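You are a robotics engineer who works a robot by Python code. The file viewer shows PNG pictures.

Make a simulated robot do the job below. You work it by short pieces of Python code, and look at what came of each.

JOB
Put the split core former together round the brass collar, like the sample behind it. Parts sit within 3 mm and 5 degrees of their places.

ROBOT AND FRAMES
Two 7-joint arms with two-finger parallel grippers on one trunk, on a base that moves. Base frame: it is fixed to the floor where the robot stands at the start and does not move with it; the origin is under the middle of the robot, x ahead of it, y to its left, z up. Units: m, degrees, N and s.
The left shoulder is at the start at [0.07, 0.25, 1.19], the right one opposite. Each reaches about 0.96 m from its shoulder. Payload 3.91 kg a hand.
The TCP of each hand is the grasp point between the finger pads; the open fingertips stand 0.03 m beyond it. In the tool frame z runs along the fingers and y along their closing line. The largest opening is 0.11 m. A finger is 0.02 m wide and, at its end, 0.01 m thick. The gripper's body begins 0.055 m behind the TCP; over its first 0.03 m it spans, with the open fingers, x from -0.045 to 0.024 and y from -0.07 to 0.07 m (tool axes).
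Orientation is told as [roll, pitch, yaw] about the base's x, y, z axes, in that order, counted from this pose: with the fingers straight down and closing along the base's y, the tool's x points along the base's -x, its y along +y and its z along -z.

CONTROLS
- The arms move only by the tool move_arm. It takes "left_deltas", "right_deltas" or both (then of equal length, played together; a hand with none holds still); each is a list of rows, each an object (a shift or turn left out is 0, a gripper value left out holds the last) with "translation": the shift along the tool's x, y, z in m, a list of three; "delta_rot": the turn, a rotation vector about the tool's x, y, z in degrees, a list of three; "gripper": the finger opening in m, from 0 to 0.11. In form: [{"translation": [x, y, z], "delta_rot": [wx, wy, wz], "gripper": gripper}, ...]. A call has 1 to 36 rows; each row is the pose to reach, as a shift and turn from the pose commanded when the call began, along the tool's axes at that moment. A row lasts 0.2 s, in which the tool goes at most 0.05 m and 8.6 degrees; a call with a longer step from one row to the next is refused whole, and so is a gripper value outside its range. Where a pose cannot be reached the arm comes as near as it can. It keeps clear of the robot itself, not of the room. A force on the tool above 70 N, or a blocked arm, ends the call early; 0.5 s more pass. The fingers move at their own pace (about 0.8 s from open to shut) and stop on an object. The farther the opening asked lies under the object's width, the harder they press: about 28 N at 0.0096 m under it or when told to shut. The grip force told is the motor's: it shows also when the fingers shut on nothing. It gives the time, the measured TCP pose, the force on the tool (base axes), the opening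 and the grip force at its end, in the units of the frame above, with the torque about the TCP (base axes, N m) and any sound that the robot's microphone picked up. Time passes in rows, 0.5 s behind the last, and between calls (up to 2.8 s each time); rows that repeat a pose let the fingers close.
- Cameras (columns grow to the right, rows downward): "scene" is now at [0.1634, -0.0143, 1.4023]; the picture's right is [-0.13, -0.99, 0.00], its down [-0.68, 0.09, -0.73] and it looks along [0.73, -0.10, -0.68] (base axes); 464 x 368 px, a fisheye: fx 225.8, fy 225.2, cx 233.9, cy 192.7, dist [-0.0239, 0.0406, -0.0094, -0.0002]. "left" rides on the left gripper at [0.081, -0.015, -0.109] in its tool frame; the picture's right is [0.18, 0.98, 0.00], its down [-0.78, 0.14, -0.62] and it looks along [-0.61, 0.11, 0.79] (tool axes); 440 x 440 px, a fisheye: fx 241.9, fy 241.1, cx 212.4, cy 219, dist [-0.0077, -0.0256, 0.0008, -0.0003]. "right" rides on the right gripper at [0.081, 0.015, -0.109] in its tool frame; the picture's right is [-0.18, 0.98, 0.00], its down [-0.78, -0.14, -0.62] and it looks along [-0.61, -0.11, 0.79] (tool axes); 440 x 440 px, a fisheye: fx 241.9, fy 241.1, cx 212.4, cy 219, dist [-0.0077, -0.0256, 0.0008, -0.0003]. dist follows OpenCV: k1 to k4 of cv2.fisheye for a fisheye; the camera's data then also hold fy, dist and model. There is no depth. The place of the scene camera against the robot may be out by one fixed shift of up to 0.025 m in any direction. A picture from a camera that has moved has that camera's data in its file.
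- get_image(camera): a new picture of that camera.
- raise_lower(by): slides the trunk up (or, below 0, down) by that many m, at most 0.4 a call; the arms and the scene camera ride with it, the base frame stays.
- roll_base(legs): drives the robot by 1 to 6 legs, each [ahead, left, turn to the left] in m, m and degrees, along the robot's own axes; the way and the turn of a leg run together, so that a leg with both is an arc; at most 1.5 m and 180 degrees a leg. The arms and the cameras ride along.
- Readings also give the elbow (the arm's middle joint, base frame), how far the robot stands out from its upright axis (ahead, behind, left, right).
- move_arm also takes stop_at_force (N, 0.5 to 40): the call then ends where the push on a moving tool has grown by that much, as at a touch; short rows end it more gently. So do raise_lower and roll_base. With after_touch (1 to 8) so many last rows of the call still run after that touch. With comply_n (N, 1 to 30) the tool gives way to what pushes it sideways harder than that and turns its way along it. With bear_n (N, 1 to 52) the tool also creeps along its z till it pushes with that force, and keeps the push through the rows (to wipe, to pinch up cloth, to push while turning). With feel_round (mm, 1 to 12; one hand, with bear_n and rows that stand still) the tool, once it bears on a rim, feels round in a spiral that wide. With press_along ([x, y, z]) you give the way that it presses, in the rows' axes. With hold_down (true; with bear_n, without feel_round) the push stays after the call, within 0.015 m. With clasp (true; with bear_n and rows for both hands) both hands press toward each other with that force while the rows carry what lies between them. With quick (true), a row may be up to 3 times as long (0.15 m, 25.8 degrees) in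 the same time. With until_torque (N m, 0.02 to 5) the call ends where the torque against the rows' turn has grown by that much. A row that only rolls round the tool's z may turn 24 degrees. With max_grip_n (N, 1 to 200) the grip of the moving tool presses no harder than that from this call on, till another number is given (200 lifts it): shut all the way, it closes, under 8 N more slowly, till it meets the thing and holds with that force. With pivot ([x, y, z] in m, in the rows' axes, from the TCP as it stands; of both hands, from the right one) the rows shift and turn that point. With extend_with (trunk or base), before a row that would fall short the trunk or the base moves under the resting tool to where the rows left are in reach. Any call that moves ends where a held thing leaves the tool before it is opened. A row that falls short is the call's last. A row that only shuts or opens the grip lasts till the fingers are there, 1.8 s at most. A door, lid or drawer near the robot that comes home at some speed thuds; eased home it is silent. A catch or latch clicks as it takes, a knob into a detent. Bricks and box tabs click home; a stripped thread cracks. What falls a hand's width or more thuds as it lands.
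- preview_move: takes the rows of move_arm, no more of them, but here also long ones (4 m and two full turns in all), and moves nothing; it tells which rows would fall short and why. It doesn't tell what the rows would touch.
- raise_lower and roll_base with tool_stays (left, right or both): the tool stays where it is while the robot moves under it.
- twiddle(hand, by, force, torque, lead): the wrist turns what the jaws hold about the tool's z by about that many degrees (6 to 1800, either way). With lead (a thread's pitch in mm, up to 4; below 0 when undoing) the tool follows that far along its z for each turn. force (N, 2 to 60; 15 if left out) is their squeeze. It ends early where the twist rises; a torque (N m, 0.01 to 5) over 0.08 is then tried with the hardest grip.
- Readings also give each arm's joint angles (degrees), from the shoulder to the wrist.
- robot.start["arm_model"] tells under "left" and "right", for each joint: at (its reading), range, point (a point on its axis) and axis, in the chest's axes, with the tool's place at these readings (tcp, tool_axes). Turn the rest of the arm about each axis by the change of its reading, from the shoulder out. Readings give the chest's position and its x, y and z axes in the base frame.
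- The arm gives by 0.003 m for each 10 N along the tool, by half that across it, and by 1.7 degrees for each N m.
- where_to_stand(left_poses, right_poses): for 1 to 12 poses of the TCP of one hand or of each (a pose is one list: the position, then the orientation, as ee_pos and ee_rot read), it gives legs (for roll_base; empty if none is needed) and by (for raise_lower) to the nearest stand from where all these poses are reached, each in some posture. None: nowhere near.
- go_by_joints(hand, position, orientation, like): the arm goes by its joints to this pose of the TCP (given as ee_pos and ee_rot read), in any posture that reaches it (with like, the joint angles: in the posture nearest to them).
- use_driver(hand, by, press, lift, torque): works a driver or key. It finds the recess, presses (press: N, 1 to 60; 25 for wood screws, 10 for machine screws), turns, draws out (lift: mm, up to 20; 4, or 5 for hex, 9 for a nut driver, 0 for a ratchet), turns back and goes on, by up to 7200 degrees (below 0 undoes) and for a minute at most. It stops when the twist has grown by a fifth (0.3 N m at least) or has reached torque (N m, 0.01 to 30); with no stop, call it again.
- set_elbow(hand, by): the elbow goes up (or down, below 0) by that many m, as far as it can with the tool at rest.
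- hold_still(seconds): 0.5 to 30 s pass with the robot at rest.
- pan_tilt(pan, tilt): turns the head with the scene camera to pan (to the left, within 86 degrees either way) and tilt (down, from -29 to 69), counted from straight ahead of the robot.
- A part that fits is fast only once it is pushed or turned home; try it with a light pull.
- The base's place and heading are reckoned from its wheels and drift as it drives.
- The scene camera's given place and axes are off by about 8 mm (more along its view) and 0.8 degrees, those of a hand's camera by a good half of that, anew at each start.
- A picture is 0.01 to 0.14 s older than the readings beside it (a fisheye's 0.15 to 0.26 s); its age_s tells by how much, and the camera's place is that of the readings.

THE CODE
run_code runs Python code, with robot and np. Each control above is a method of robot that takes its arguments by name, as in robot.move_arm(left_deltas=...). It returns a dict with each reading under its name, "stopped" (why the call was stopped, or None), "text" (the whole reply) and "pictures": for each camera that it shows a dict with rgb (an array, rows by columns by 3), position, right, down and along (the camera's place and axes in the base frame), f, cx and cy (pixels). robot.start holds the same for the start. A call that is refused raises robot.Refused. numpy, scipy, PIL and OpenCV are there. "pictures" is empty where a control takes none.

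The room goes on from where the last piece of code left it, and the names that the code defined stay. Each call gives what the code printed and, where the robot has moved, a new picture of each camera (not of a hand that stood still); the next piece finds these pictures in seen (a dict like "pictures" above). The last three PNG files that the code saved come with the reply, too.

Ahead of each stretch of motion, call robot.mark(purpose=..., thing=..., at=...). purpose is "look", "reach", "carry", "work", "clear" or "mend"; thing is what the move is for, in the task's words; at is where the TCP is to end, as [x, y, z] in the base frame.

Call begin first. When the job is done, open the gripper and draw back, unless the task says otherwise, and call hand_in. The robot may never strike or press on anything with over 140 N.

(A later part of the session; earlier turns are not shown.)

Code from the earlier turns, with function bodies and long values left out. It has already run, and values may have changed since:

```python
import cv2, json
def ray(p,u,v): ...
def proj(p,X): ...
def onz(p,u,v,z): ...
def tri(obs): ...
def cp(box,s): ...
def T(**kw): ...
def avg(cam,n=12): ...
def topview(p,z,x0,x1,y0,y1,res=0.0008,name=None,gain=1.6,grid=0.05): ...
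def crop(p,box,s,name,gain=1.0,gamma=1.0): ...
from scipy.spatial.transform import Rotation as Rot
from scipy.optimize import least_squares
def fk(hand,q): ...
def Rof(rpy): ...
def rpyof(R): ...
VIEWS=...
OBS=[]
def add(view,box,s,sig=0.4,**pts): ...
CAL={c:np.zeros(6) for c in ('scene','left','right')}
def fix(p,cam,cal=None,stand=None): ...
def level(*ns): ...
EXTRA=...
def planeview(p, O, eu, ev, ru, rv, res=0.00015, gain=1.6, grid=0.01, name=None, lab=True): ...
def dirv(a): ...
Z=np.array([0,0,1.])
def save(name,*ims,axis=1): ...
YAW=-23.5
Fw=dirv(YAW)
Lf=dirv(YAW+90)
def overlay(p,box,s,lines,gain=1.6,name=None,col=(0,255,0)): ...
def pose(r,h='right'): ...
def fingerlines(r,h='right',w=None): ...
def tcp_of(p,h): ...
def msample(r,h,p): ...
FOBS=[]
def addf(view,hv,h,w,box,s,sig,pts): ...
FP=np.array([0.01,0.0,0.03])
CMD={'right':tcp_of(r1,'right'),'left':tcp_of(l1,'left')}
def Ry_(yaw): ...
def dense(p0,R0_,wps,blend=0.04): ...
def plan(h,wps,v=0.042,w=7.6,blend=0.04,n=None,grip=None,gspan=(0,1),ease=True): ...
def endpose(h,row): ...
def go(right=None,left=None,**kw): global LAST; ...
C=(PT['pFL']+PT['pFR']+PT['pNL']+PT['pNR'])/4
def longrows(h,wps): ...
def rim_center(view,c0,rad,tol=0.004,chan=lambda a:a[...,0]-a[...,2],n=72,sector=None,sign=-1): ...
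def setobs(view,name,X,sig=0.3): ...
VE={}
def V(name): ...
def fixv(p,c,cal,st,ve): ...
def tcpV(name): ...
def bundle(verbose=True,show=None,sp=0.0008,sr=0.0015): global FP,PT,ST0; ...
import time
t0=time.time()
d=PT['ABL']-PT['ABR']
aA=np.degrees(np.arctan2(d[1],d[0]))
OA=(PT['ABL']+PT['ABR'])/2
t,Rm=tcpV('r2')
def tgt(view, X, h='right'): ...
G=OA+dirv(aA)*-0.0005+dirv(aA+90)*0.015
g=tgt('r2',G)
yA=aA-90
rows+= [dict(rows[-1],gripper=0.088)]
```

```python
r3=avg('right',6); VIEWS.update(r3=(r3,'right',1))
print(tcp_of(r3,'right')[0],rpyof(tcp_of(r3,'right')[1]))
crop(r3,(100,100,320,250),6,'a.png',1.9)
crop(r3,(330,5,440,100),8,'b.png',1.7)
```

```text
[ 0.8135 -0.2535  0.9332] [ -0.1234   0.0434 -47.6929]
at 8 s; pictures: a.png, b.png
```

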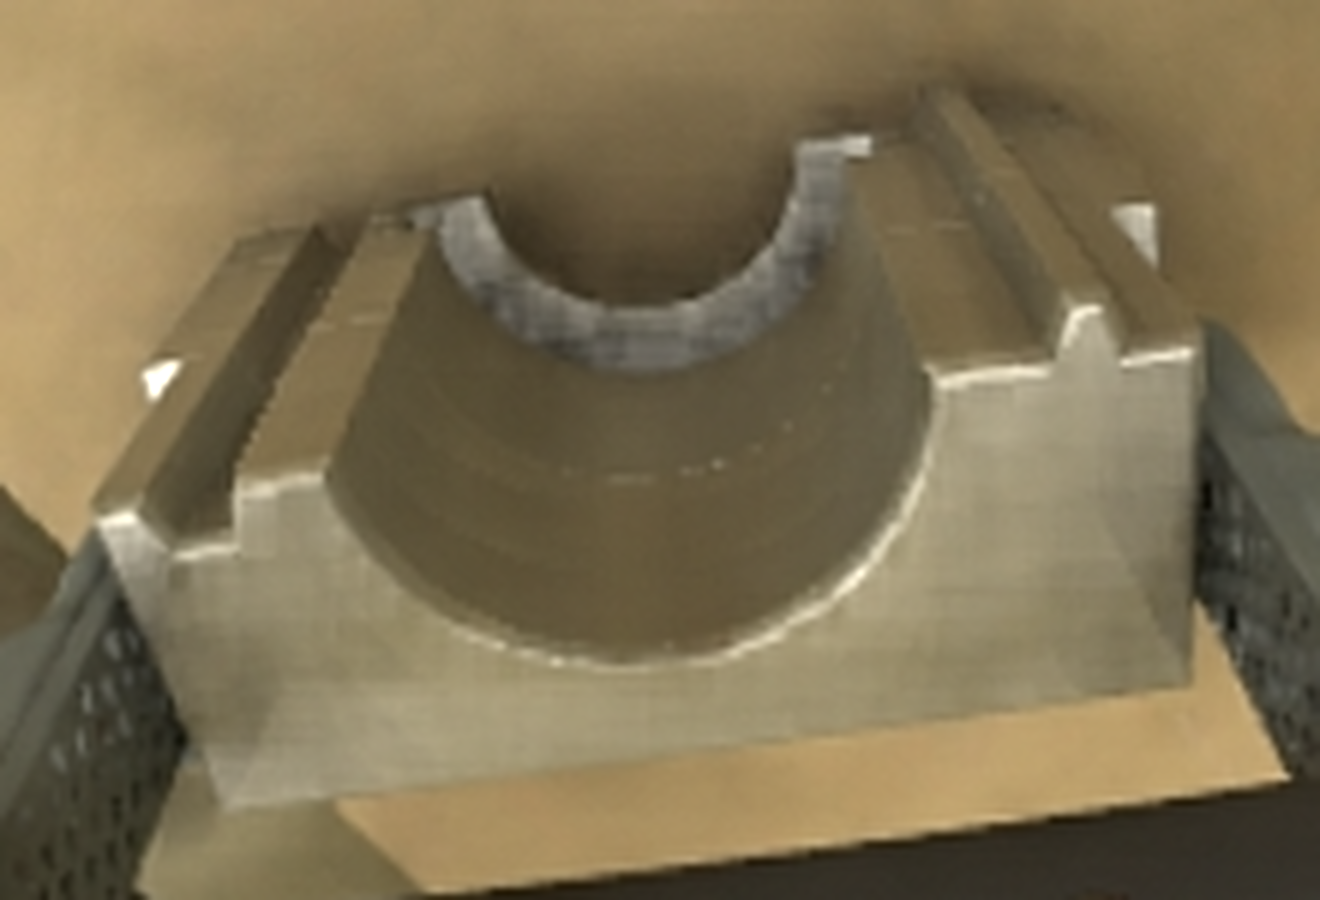

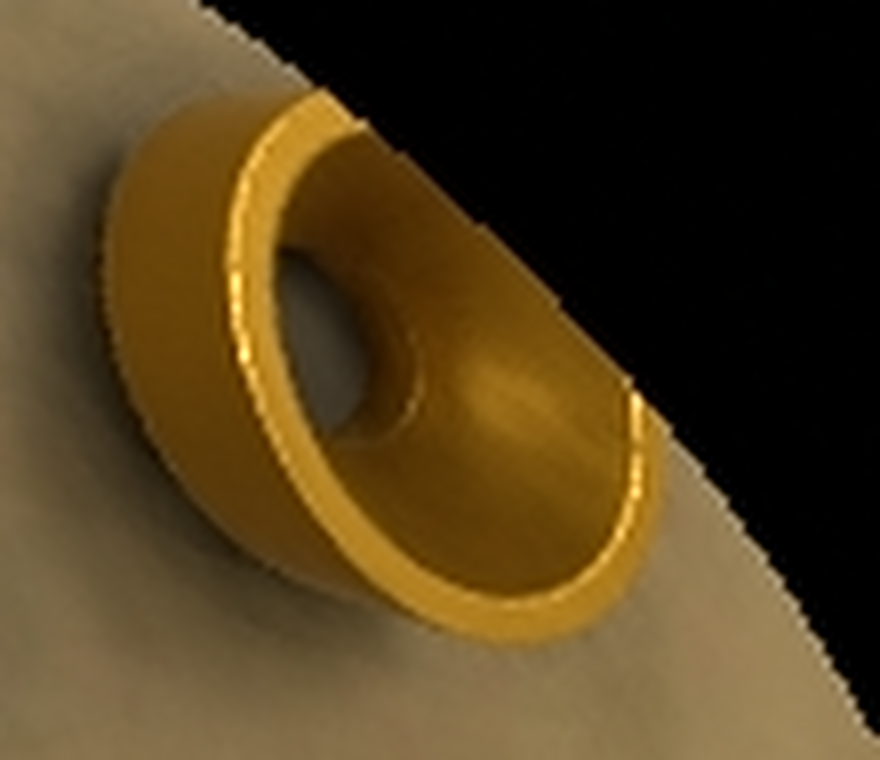

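```python
add('r3',(100,100),6,0.5,ABR=(225,812),ABL=(1190,683),AbR=(325,472),AbL=(933,372),lipR=(481,191),lipL=(797,142),ledR=(143,370),ledL=(1157,204))
add('r2',(130,85),8,0.5,lipR=(466,222),lipL=(806,163),ledR=(106,376),ledL=(1181,198))
EXTRA+=[level('lipR','lipL'),level('ledR','ledL')]
def coplanar(D):
    a,b=D['AbR'],D['AbL']; e=(b-a)/np.linalg.norm(b-a); n=np.cross(Z,e)
    return np.array([(D[k]-a)@n for k in ('lipR','lipL','ledR','ledL')])/0.0003
EXTRA.append(coplanar)
bundle(show=['ABL','ABR','AbL','AbR','disc','d1','fun','pNR','lFR','lipR','lipL','ledR','ledL'])
t,Rm=tcpV('r3')
for k in ('ABL','ABR','AbL','AbR','lipR','lipL','ledR','ledL'): print(k,(Rm.T@(PT[k]-t)*1000).round(1))
def toolview(view,z,rx,ry,res=0.00012,gain=1.8,name=None):
    t,Rm=tcpV(view); return planeview(V(view),t+Rm[:,2]*z,Rm[:,1],Rm[:,0],ry,rx,res=res,gain=gain,name=name)
toolview('r3',(Rm.T@(PT['ABL']-t))[2],(-.025,.05),(-.07,.07),name='a.png')
```

```text
cost 40.3857785752909 335
{'scene': array([-0.0103, -0.0067, -0.0187, -0.0032, -0.0099, -0.0085]), 'left': array([ 0.0016, -0.0001,  0.0113, -0.0041,  0.0019, -0.0042]), 'right': array([ 0.0007,  0.0056,  0.004 , -0.0052,  0.0047, -0.0018])} [-0.0023 -0.0011  0.0011] [0.0096 0.001  0.0301]
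{'s0': {'pNL': [0.1, -0.8]}, 'r0': {}, 'l0': {}, 's1': {}, 'r1': {}, 'l1': {'fFL': [-0.5, -0.7]}, 'r2': {}, 'l2': {}, 'r3': {}, 'f': [[-0.1, -0.1], [-0.0, 0.1], [0.0, -0.3], [0.1, 1.0], [0.1, 0.5], [0.2, -0.5], [-0.2, 0.2], [-0.1, -0.5], [-0.1, 0.1], [0.1, 0.2], [0.4, 0.1], [-0.3, 0.1], [-0.1, -0.0]]}
{'s0': [0.1, 0.0, 0.0, 0.3, -0.2, -0.0], 'r0': [-0.1, -0.1, 0.0, 0.1, -0.1, -0.3], 'l0': [-0.0, 0.1, -0.0, -0.1, 0.0, 0.4], 's1': [-0.1, 0.0, 0.0, -0.2, 0.4, 0.3], 'r1': [-0.4, 0.5, 0.1, 0.4, 0.4, 0.6], 'l1': [-0.9, -0.1, 0.9, -0.5, 0.5, -1.0], 'r2': [-0.3, -1.1, -1.2, -0.8, -0.2, -0.1], 'l2': [1.3, -0.2, -0.3, 0.3, -0.9, 0.8], 'r3': [0.6, 0.8, 0.3, 0.2, 0.2, 0.3]}
ABL [ 0.8637 -0.2315  0.9312] [0.0013 0.001  0.0029]
ABR [ 0.7884 -0.2996  0.9313] [0.0008 0.0015 0.0029]
AbL [ 0.8209 -0.2198  0.9312] [0.0009 0.0009 0.0029]
AbR [ 0.7811 -0.2559  0.9313] [0.0008 0.0011 0.0029]
d1 [0.5971 0.0183 0.8491] [0.001  0.001  0.0029]
disc [0.7717 0.1944 0.8732] [0.001  0.0007 0.0027]
fun [ 0.8664 -0.0901  0.8836] [0.001  0.0008 0.0028]
lFR [0.6924 0.1624 0.862 ] [0.001  0.0008 0.0027]
ledL [ 0.8437 -0.1991  0.8944] [0.0011 0.0009 0.0033]
ledR [ 0.7579 -0.2768  0.8944] [0.0008 0.0014 0.0033]
lipL [ 0.8164 -0.2239  0.853 ] [0.0009 0.001  0.0038]
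lipR [ 0.7847 -0.2526  0.8529] [0.0008 0.0012 0.0038]
pNR [0.6665 0.1327 0.8657] [0.001  0.0008 0.0027]
ABL [-17.7  51.    2.2]
ABR [-17.4 -50.6   2.4]
AbL [19.7 27.2  2.3]
AbR [ 19.8 -26.6   2.3]
lipR [ 19.8 -21.5  80.7]
lipL [19.6 21.2 80.5]
ledR [ 20.  -57.7  39.3]
ledL [19.7 58.  39. ]
at 8 s; pictures: a.png
```

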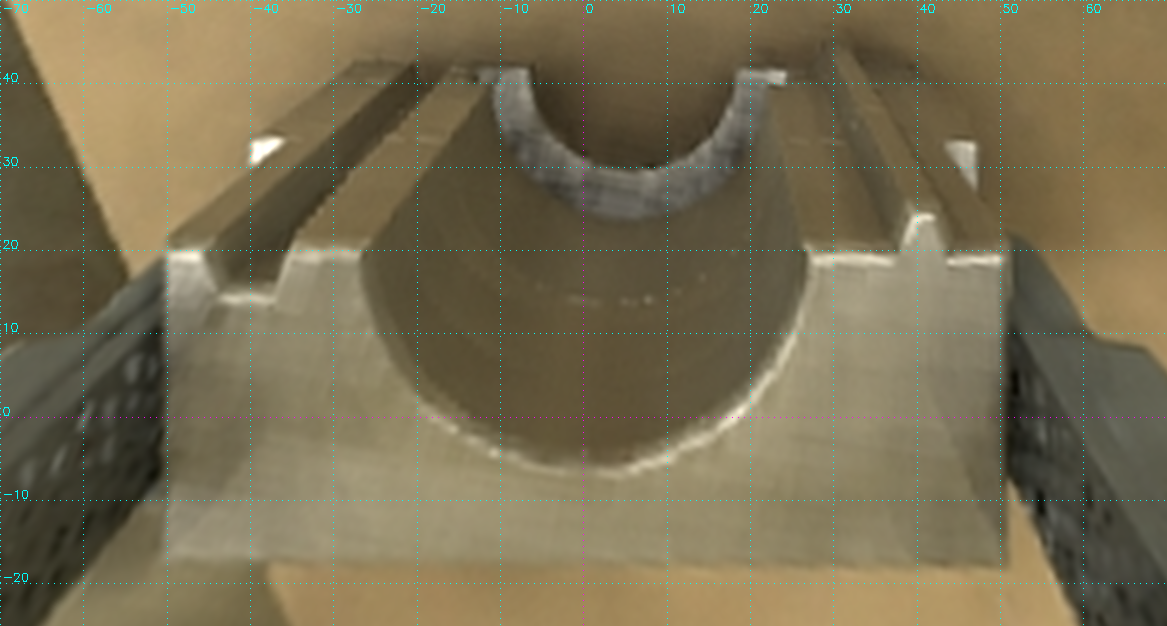

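```python
def plate():
    global C,YAW,Fw,Lf
    C=(PT['pFL']+PT['pFR']+PT['pNL']+PT['pNR'])/4; C[2]=PT['lFR'][2]
    a=(PT['pFL']+PT['pFR']-PT['pNL']-PT['pNR']); b=(PT['pFL']-PT['pFR']+PT['pNL']-PT['pNR'])
    v=a[:2]+np.array([b[1],-b[0]]); YAW=np.degrees(np.arctan2(v[1],v[0])); Fw=dirv(YAW); Lf=dirv(YAW+90)
    print('C',C,'YAW',YAW)
plate()
OFF=np.array([0.0025,0,0.0])   # commanded minus true
pre=C+Lf*(0.0198+0.032)+Z*(0.0844+0.016)
p0=CMD['right'][0]; yP=YAW+90
rows=plan('right',[(p0+[0,0,0.075],yA,0.04),(pre+OFF+Z*0.045,yP,0.035),(pre+OFF,yP)],v=0.036,w=7.6)
pv=robot.preview_move(right_deltas=rows)['text']; print(len(rows),pv)
if 'every row' in pv:
    robot.mark(purpose='carry',thing='first half of the former',at=pre.tolist())
    r=go(right=rows)
```

```text
C [0.7716 0.1941 0.862 ] YAW -23.102762513899478
20 every row is in reach
right t 9.2 cmd [0.7944 0.2418 0.9624] [ 0.  -0.  66.9] meas [ 0.8132 -0.183   1.0122] [ -0.   -0.2 -31. ] F [-0.6, -0.5, 0.4] T [0.02, 0.02, 0.01] w 0.0882 0.0 q [88.3, 52.7, -86.1, 112.2, -90.3, 92.8, -100.0]
stopped: stopped in row 7 (right hand): the held thing left the tool; the commanded pose is now the measured one ["right joints allow a turn about the tool's z of: [270.0, -70.0]", 'stopped in row 7 (right hand): the held thing left the tool; the commanded pose is now the measured one']
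at 9 s; pictures: scene, right
```

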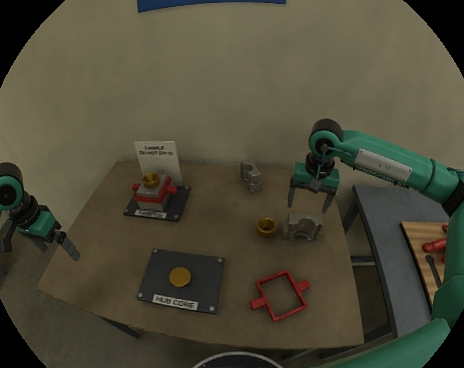

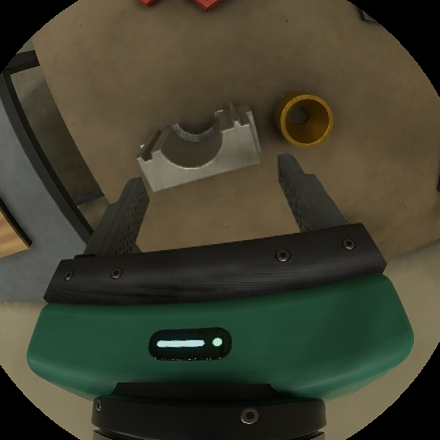

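```python
print(r['text'])
r4=avg('right',6); s4=avg('scene',6); VIEWS.update(r4=(r4,'right',1),s4=(s4,'scene',1))
print(tcp_of(r4,'right')[0],rpyof(tcp_of(r4,'right')[1]))
crop(r4,(125,80,345,205),6,'a.png',1.7)
crop(s4,(230,150,345,250),10,'b.png',2)
for v in ('r4','s4'): print(rim_center(v,PT['fun'],0.030))
```

```text
t: 9.2
left_ee_pos: [0.7966, 0.4676, 1.0617]
left_ee_rot: [0.1, -0.1, -19.8]
left_ft_force: [-0.3, -0.3, 0.1]
left_wrist_torque: [0.02, -0.02, -0.01]
left_gripper_width: 0.1103
left_grasp_force: 0.0
left_joint angles: [76.9, 82.3, -64.8, 129.9, 96.3, -100.3, 38.4]
left_elbow: [0.5844, 0.7673, 1.1851]
right_ee_pos: [0.8132, -0.183, 1.0122]
right_ee_rot: [0.0, -0.2, -31.0]
right_ft_force: [-0.6, -0.5, 0.4]
right_wrist_torque: [0.02, 0.02, 0.01]
right_gripper_width: 0.0882
right_grasp_force: 0.0
right_joint angles: [88.3, 52.7, -86.1, 112.2, -90.3, 92.8, -100.0]
right_elbow: [0.551, -0.4462, 1.1861]
right joints allow a turn about the tool's z of: [270.0, -70.0]
trunk travel left (down, up): [-0.627, 0.313]
robot x, y, heading: [0.3305, 0.1605, -10.3]
stands out: [0.59, 0.29, 0.719, 0.63]
chest position: [0.3315, 0.157, 1.191]
chest axes: [[0.9839, -0.1788, -0.0026], [0.1788, 0.9839, 0.0006], [0.0025, -0.001, 1.0]]
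head pan, tilt: [-7.6, 42.7]
stopped in row 7 (right hand): the held thing left the tool; the commanded pose is now the measured one
[ 0.8141 -0.1814  1.0119] [ -0.0643  -0.1419 -30.9077]
(array([ 0.8671, -0.0948,  0.8836]), np.float64(0.030212878703762658), np.float64(0.00022428494579641506))
(array([ 0.8643, -0.0932,  0.8836]), np.float64(0.031313784610667215), np.float64(0.0006744410397720655))
at 9 s; pictures: a.png, b.png
```

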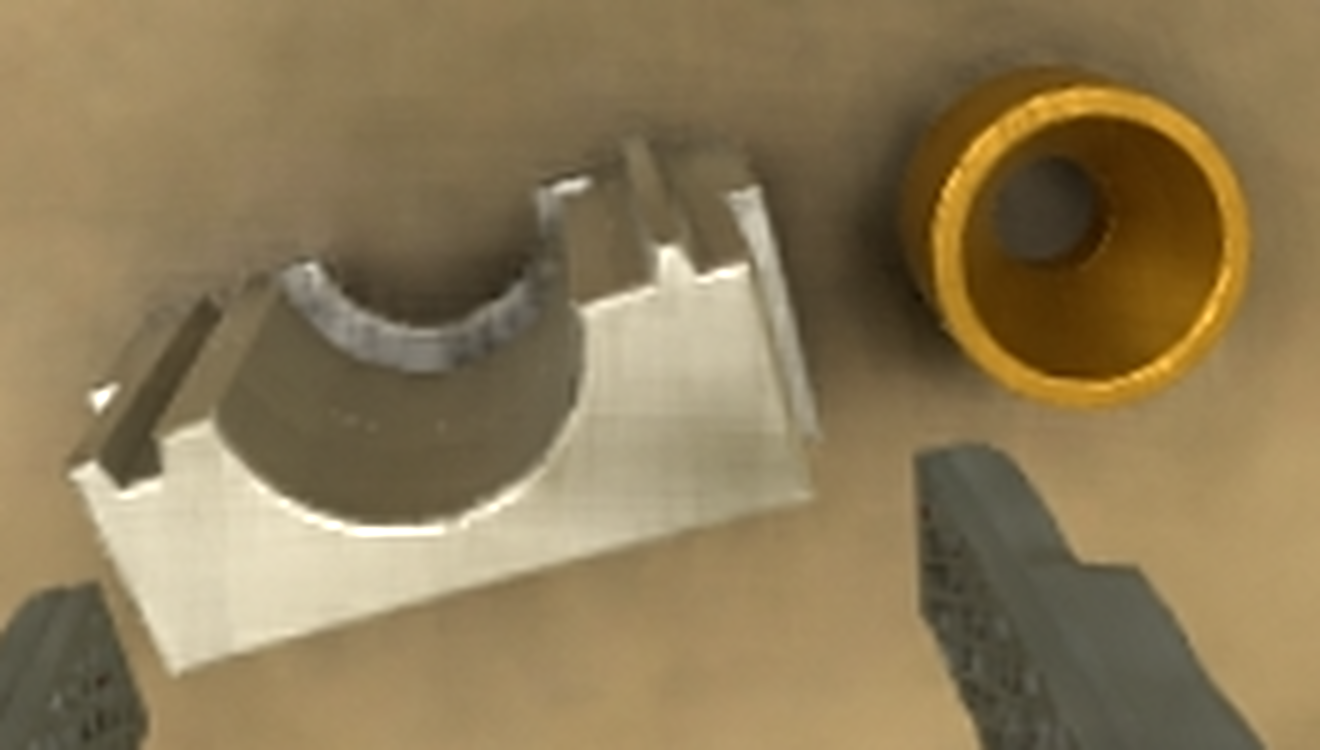

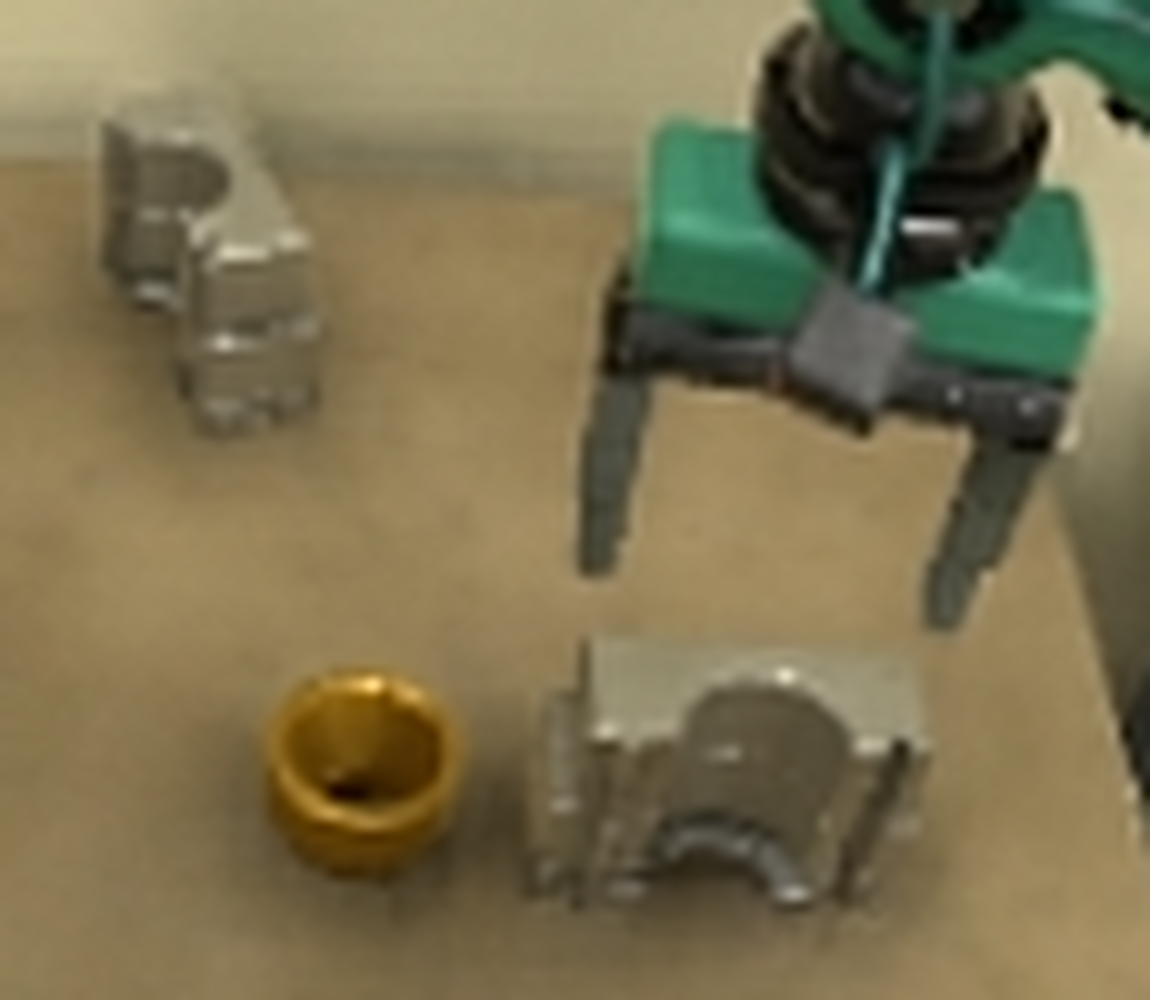

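```python
# half model: (n, u, h): n out of the mating face, u toward the tongue, h from the top face
HM={'BL':(-.0374,.0508,0),'BR':(-.0374,-.0508,0),'bL':(0,.0269,0),'bR':(0,-.0269,0),'lipL':(0,.02135,-.0783),'lipR':(0,-.02135,-.0783),'ledL':(0,.0578,-.0368),'ledR':(0,-.0578,-.0368)}
def hpts(x,ks,Rm=None):
    n=dirv(x[3]); u=dirv(x[3]-90)
    return np.array([x[:3]+n*HM[k][0]+u*HM[k][1]+Z*HM[k][2] for k in ks])
def fithalf(view,box,s,x0,zsig=0.001,**pts):
    p=V(view); f=cp(box,s); ks=list(pts); uv=np.array([f(*pts[k]) for k in ks])
    so=least_squares(lambda x:np.concatenate([((proj(p,hpts(x,ks))-uv)/0.4).ravel(),[(x[2]-x0[2])/zsig]]),x0,x_scale=[.001,.001,.001,1])
    print('half',so.x,'res',(so.fun[:-1]*.4).round(1)); return so.x
hA=fithalf('r4',(125,80),6,np.array([.8,-.2,.9312,155]),BR=(174,676),BL=(815,497),bR=(215,416),bL=(581,308),ledR=(87,396),ledL=(758,184),lipR=(319,260),lipL=(539,190))
t,Rm=tcpV('r4'); print(t,CMD['right'][0],Rm.T@(hA[:3]-t))
```

```text
half [  0.7967  -0.1886   0.9314 156.526 ] res [-0.4 -0.1 -0.4 -0.1 -0.3  0.6 -0.1 -0.7  0.7  0.2  0.7  0.4  0.2 -0.2 -0.3 -0. ]
[ 0.8141 -0.1814  1.0119] [ 0.8132 -0.183   1.0122] [ 0.0114 -0.015   0.0804]
at 9 s; pictures: none, as the robot has not moved
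```

```python
G=hA[:3]-dirv(hA[3])*0.0215-Z*0.0028; yA=hA[3]-180
g=tgt('r4',G)
rows=plan('right',[(g+[0,0,0.045],yA,0.012),(g,yA)],v=0.022,grip=0.11)
rows+= [dict(rows[-1],gripper=0.0)]
robot.mark(purpose='mend',thing='first half of the former',at=G.tolist())
r=go(right=rows)
r5=avg('right',4); VIEWS.update(r5=(r5,'right',1))
crop(r5,(100,100,320,260),6,'a.png',1.9)
```

```text
right t 11.6 cmd [ 0.8156 -0.1988  0.9289] [  0.     0.   -23.47] meas [ 0.815  -0.1967  0.9293] [ -0.2   0.1 -23.6] F [0.6, 1.5, 0.4] T [-0.16, 0.15, -0.01] w 0.1043 28.1 q [81.8, 53.8, -90.5, 110.2, -97.1, 85.0, -110.0]
stopped: None ["right joints allow a turn about the tool's z of: [280.0, -60.0]"]
at 12 s; pictures: scene, right, a.png
```

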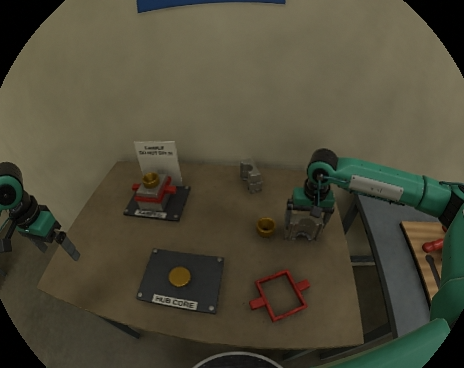

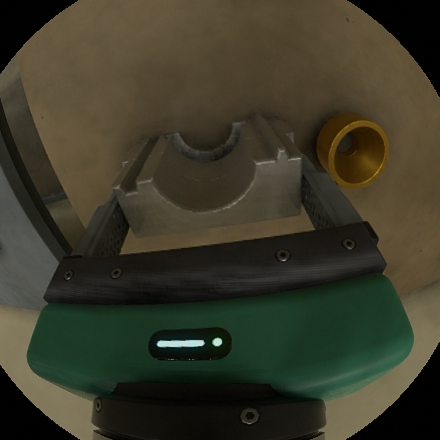

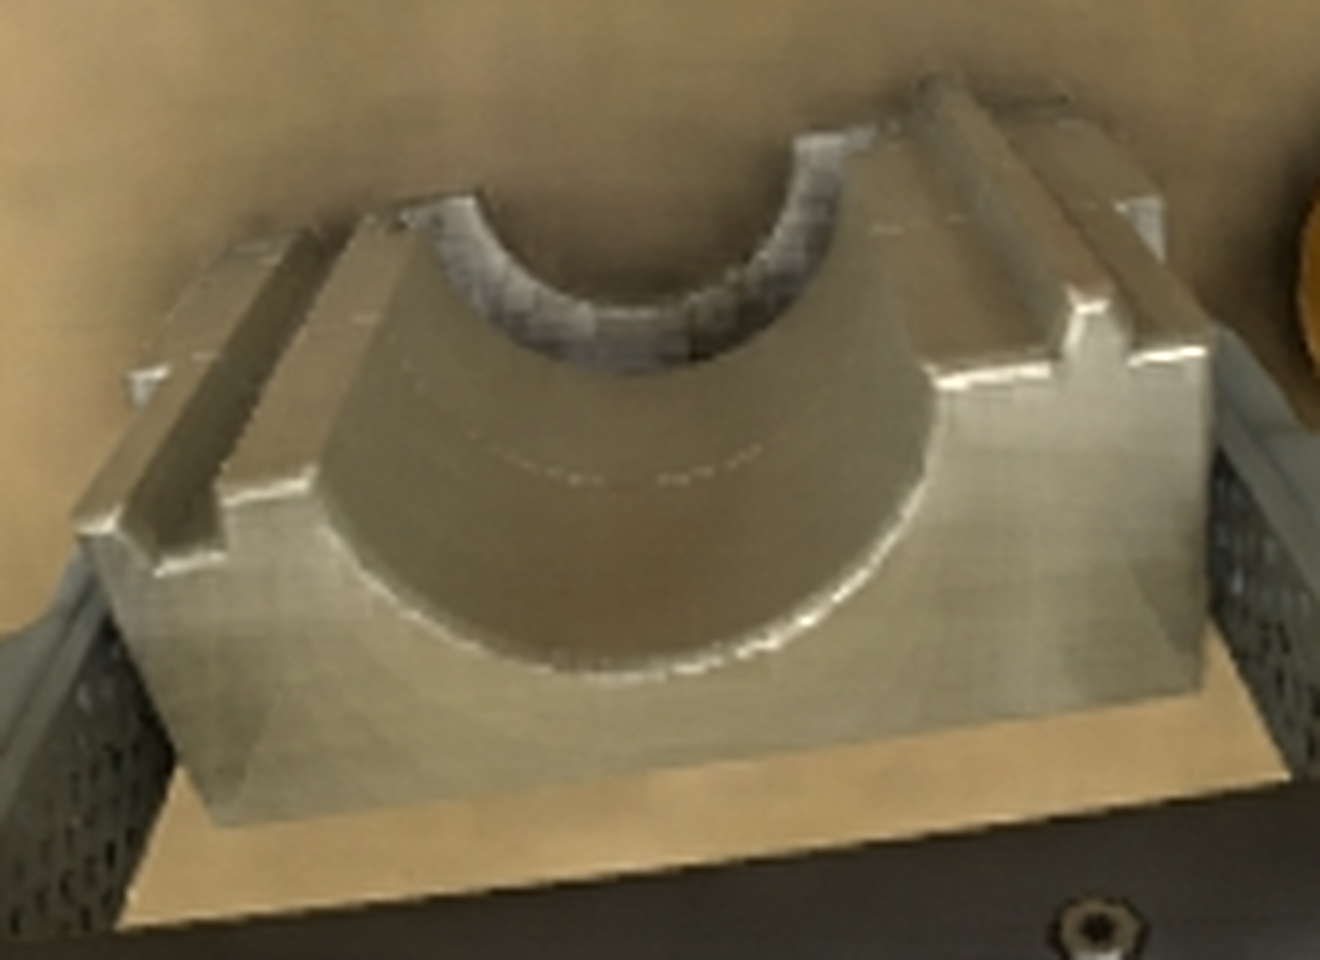

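```python
p0=CMD['right'][0]
rows=plan('right',[(p0+[0,0,0.012],yA)],n=3); rows+=[rows[-1]]*5
robot.mark(purpose='mend',thing='first half of the former',at=(G+Z*0.012).tolist())
r=go(right=rows)
r6=avg('right',4); VIEWS.update(r6=(r6,'right',1))
crop(r6,(100,100,320,260),6,'a.png',1.9)
```

```text
right t 13.3 cmd [ 0.8156 -0.1988  0.9409] [  0.     0.   -23.47] meas [ 0.8157 -0.1969  0.9405] [ -0.2   0.2 -23.6] F [0.0, -0.1, -7.3] T [0.03, 0.03, 0.04] w 0.1043 27.8 q [82.7, 53.8, -89.8, 110.3, -96.1, 86.2, -110.0]
stopped: None ["right joints allow a turn about the tool's z of: [280.0, -60.0]"]
at 13 s; pictures: scene, right, a.png
```

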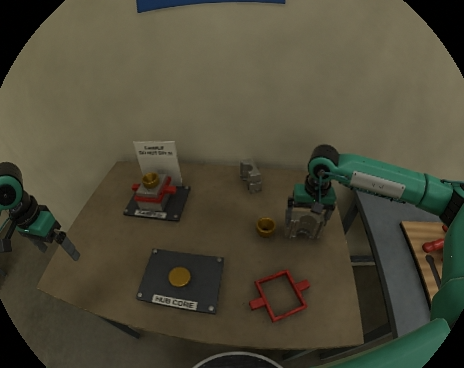

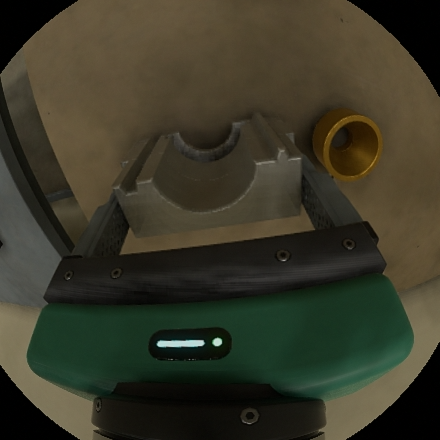

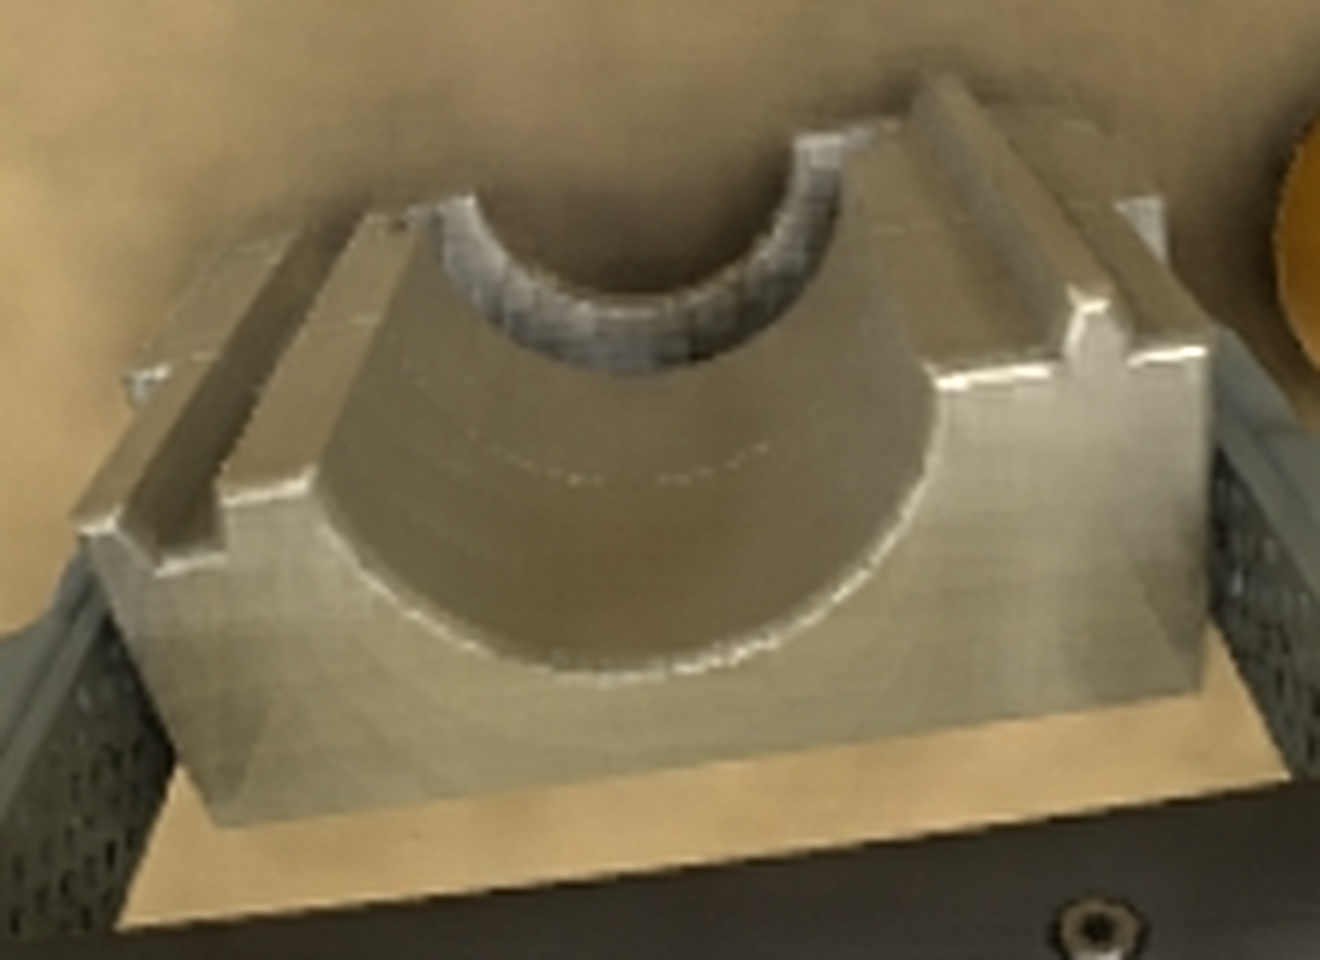

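```python
def heldfit(view,box,s,**pts):
    # half pose in the tool frame: x,y,z of origin, and three small angles
    p=V(view); t,Rm=tcpV(view); f=cp(box,s); ks=list(pts); uv=np.array([f(*pts[k]) for k in ks])
    M=np.array([[HM[k][0],HM[k][1],-HM[k][2]] for k in ks])
    def W(x): return t+(x[:3]+Rot.from_rotvec(np.radians(x[3:])).apply(M))@Rm.T
    so=least_squares(lambda x:np.concatenate([((proj(p,W(x))-uv)/0.4).ravel(),x[3:]/0.5]),[.02,0,0,0,0,0],x_scale=[.001]*3+[1]*3)
    print('held',(so.x[:3]*1000).round(1),so.x[3:].round(2),'res',(so.fun[:-3]*.4).round(1)); return so.x
HA=heldfit('r6',(100,100),6,BR=(216,829),BL=(1200,690),bR=(314,478),bL=(936,372),ledR=(124,377),ledL=(1162,198),lipR=(470,192),lipL=(797,137))
pre=C+Lf*(HA[0]+0.032)+Z*(HA[2]+0.0821+0.014)
OFF=np.array([0.0003,-0.0015,0.0])
p0=CMD['right'][0]; yP=YAW+90
zc=0.9289+0.051
rows=plan('right',[([p0[0],p0[1],zc],yA,0.018),([pre[0]+OFF[0],pre[1]+OFF[1],zc],yP,0.02),(pre+OFF,yP)],v=0.026,w=6)
pv=robot.preview_move(right_deltas=rows)['text']; print(len(rows),pv,pre)
if 'every row' in pv:
    robot.mark(purpose='carry',thing='first half of the former',at=pre.tolist())
    r=go(right=rows)
```

```text
held [21.2  0.3 -1.1] [ 0.56 -0.07  0.  ] res [-0.4  0.   0.2 -0.3 -0.5  0.2  0.3  0.3  0.6 -0.2 -0.3  0.   0.7  0.1 -0.6 -0.2]
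21 every row is in reach [0.7925 0.243  0.957 ]
right t 18.1 cmd [0.7928 0.2415 0.957 ] [ 0.   0.  66.9] meas [0.7947 0.2438 0.955 ] [-0.1 -0.2 66.6] F [0.5, -0.2, -8.4] T [-0.05, 0.03, -0.04] w 0.1043 27.9 q [84.5, -3.5, -91.9, 93.7, -96.0, 88.6, -159.5]
stopped: None ["right joints allow a turn about the tool's z of: [340.0, -10.0]"]
at 18 s; pictures: scene, right
```

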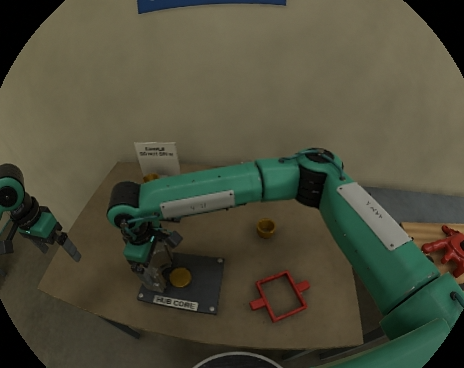

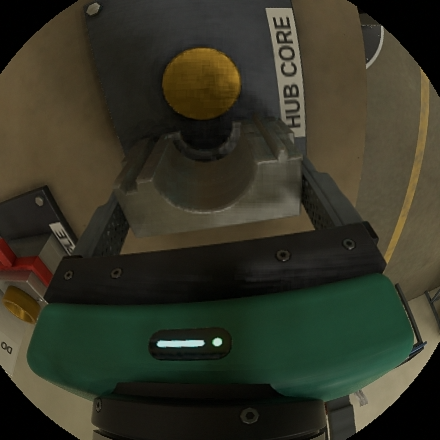

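```python
r7=avg('right',8); l7=avg('left',6); s7=avg('scene',6); VIEWS.update(r7=(r7,'right',1),l7=(l7,'left',1),s7=(s7,'scene',1))
print(tcp_of(r7,'right')[0],rpyof(tcp_of(r7,'right')[1]))
crop(r7,(80,0,320,245),5,'a.png',2.0)
crop(l7,(0,85,130,215),8,'b.png',1.9)
crop(r7,(0,175,110,335),7,'c.png',1.8)
```

```text
[0.7965 0.2446 0.9547] [-0.0749 -0.1235 66.6738]
at 18 s; pictures: a.png, b.png, c.png
```

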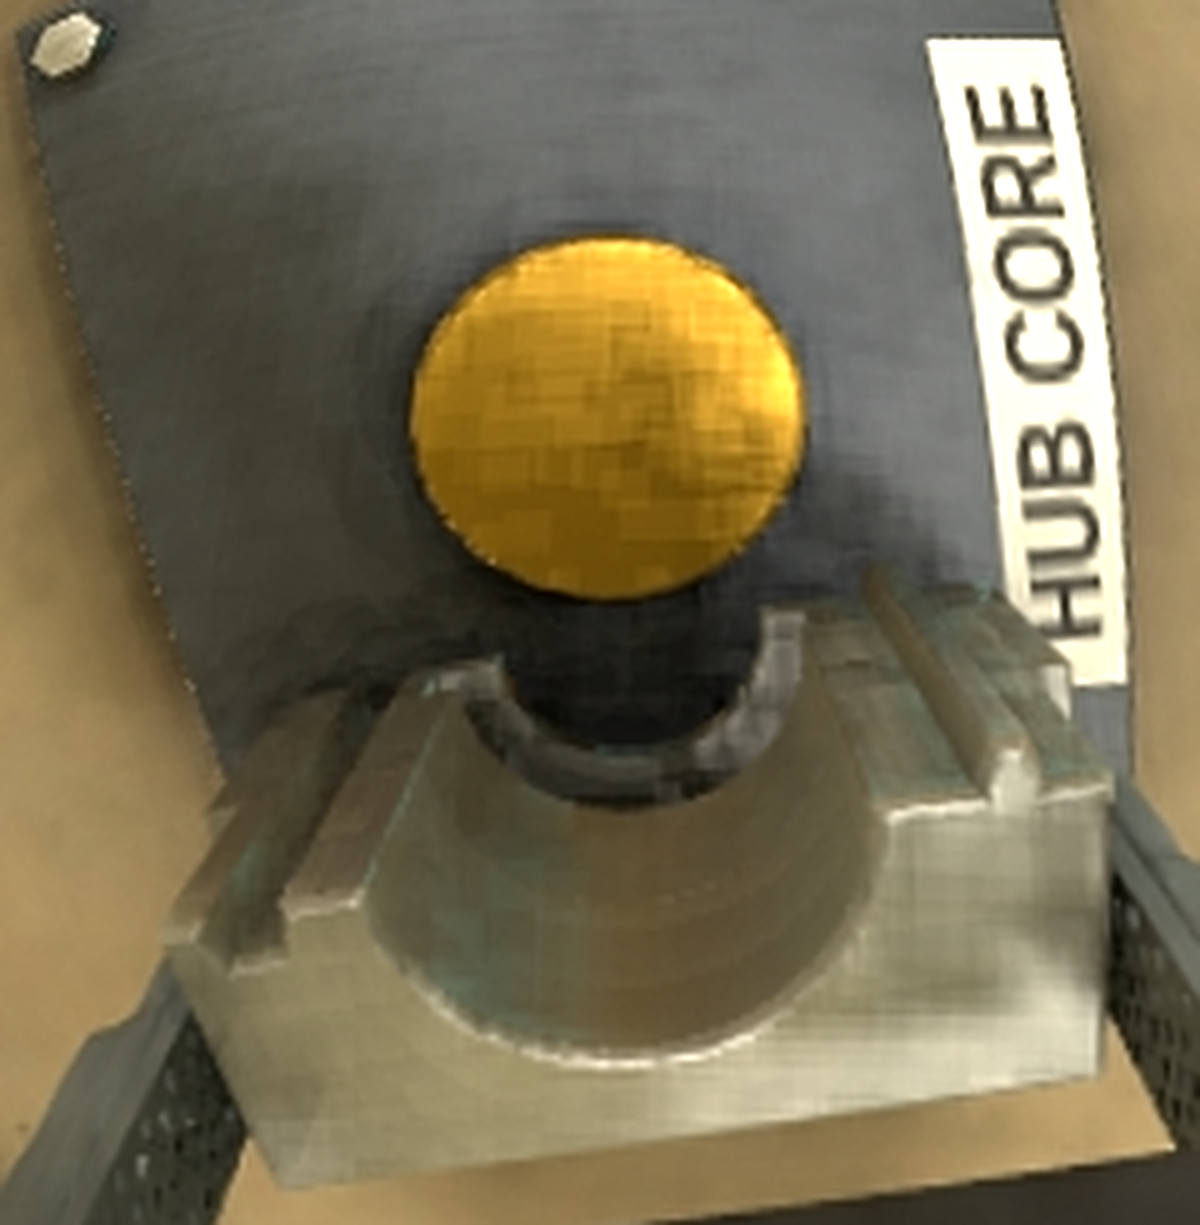

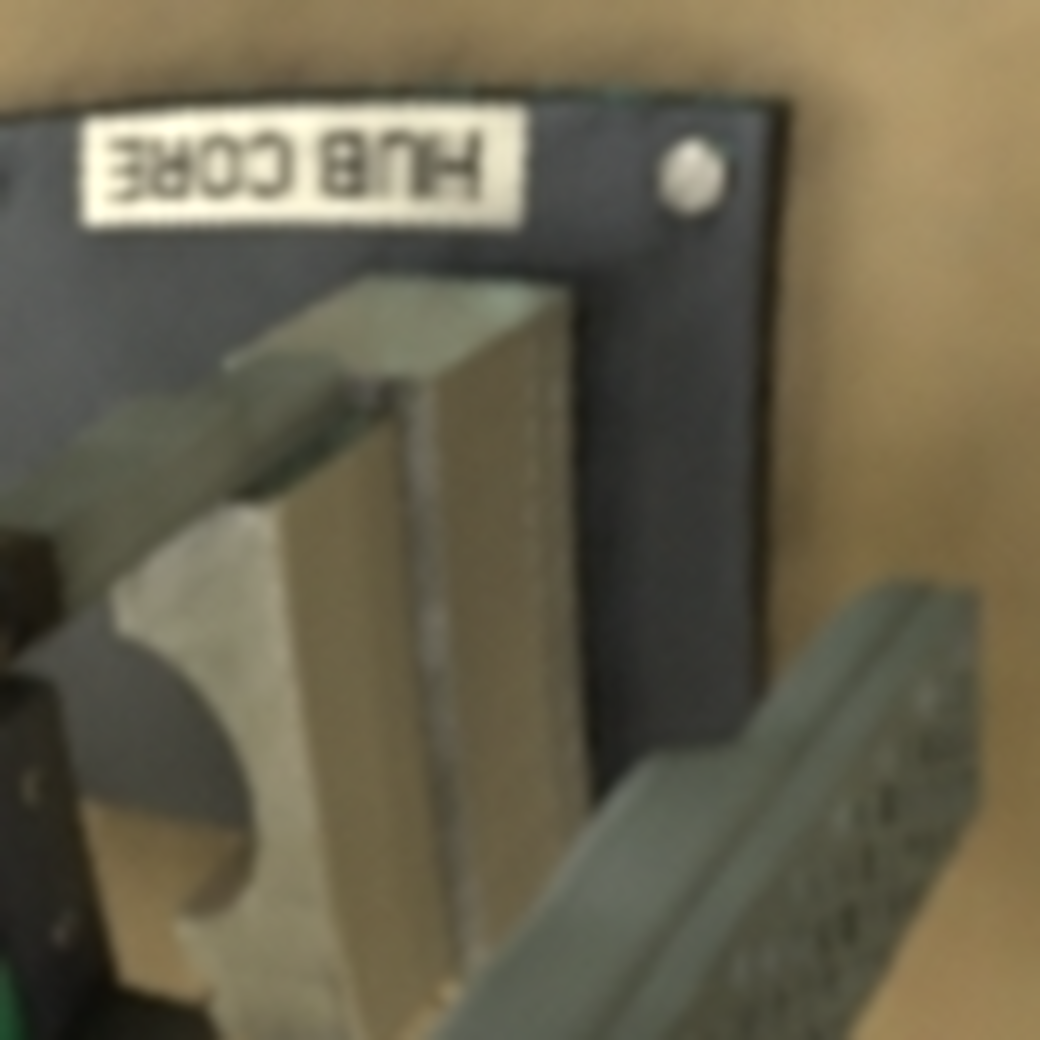

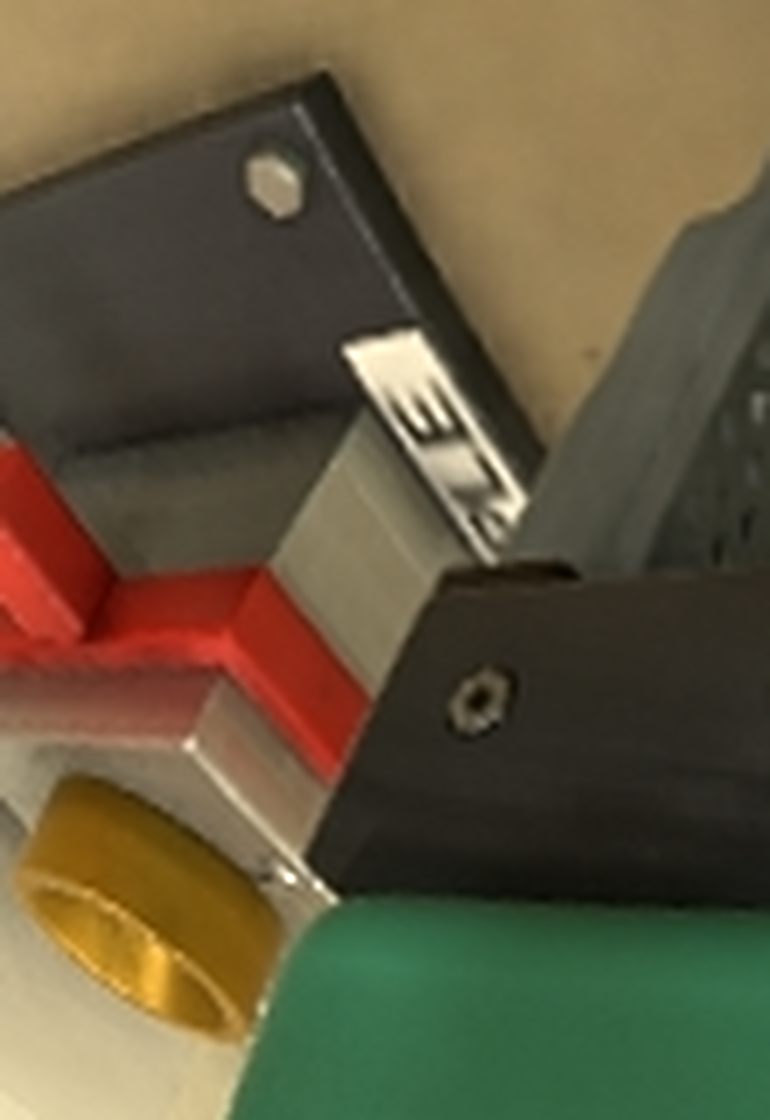

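```python
add('r7',(80,0),5,0.4,pFR=(67,44),lFR=(927,40),lNR=(1059,40),lNL=(1125,683))
add('r7',(0,175),7,0.4,sNR=(274,185))
c,rad,e=rim_center('r7',PT['disc'],0.03); print(c,rad,e); setobs('r7','disc',c)
bundle(show=['disc','d1','fun','pNR','lFR','ABL']); plate()
c,rad,e=rim_center('r7',PT['disc'],0.03); print(c,rad,e)
t,Rm=tcpV('r7'); print('tcp',t,rpyof(Rm),'collar in tool',(Rm.T@(c-t)*1000).round(1),'plate z below tcp',t[2]-C[2])
HA=heldfit('r7',(80,0),5,BR=(277,1191),BL=(1097,1074),bR=(362,898),bL=(889,810),ledL=(1068,662),lipR=(499,655),lipL=(764,611))
toolview('r7',(Rm.T@(c-t))[2],(-.01,.11),(-.09,.09),res=0.00014,name='a.png')
```

```text
[0.772  0.1944 0.8732] 0.029772980216859504 0.00019529913740731243
cost 43.872944996570865 353
{'scene': array([-0.0105, -0.0063, -0.0189, -0.0025, -0.0098, -0.0081]), 'left': array([ 0.0016, -0.0002,  0.0112, -0.0052,  0.0021, -0.0036]), 'right': array([ 0.0006,  0.0056,  0.0038, -0.0053,  0.0055, -0.0014])} [-0.0024 -0.0011  0.0012] [0.0096 0.0011 0.0301]
{'s0': {'pNL': [0.1, -0.8]}, 'r0': {}, 'l0': {}, 's1': {}, 'r1': {}, 'l1': {'fFL': [-0.5, -0.7]}, 'r2': {}, 'l2': {'lNL': [-0.2, 0.8]}, 'r3': {}, 'r7': {}, 'f': [[-0.1, -0.1], [0.0, 0.1], [0.0, -0.3], [0.1, 1.0], [0.0, 0.6], [0.2, -0.5], [-0.2, 0.1], [-0.1, -0.5], [-0.1, 0.1], [0.2, 0.2], [0.4, 0.1], [-0.2, 0.1], [-0.0, -0.0]]}
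{'s0': [0.1, 0.1, 0.0, 0.3, -0.2, 0.0], 'r0': [-0.1, -0.2, -0.0, -0.1, -0.0, -0.4], 'l0': [-0.1, 0.2, -0.1, -0.0, 0.1, 0.5], 's1': [-0.1, 0.0, 0.0, -0.2, 0.3, 0.3], 'r1': [-0.3, 0.5, -0.0, 0.1, 0.3, 0.3], 'l1': [-0.9, -0.1, 1.0, -0.5, 0.4, -1.0], 'r2': [-0.3, -1.1, -1.3, -0.8, -0.2, -0.2], 'l2': [1.4, -0.2, -0.3, 0.4, -1.0, 0.6], 'r3': [0.6, 0.8, 0.3, 0.2, 0.2, 0.3], 'r7': [-0.1, -0.0, 0.3, 0.2, 0.5, 0.4]}
ABL [ 0.8637 -0.2314  0.9314] [0.0012 0.0009 0.0029]
d1 [0.5971 0.0185 0.849 ] [0.0009 0.0008 0.0028]
disc [0.7719 0.1944 0.8732] [0.0007 0.0005 0.0026]
fun [ 0.8664 -0.09    0.8837] [0.0009 0.0007 0.0027]
lFR [0.6922 0.163  0.8619] [0.0007 0.0006 0.0025]
pNR [0.6666 0.1329 0.8658] [0.0008 0.0007 0.0026]
C [0.7717 0.1943 0.8619] YAW -23.132228874162667
[0.7719 0.1944 0.8732] 0.029827053689938533 0.0001848340219871257
tcp [0.7964 0.2445 0.9549] [-0.0427 -0.1201 66.6985] collar in tool [55.9  2.8 81.6] plate z below tcp 0.09297757564322195
held [21.4  0.6 -1.3] [0.52 0.25 0.26] res [ 0.3 -0.6  1.  -0.1 -0.1 -0.2 -0.7  0.3  0.3  0.5 -0.6  0.2 -0.2 -0.1]
at 18 s; pictures: a.png
```

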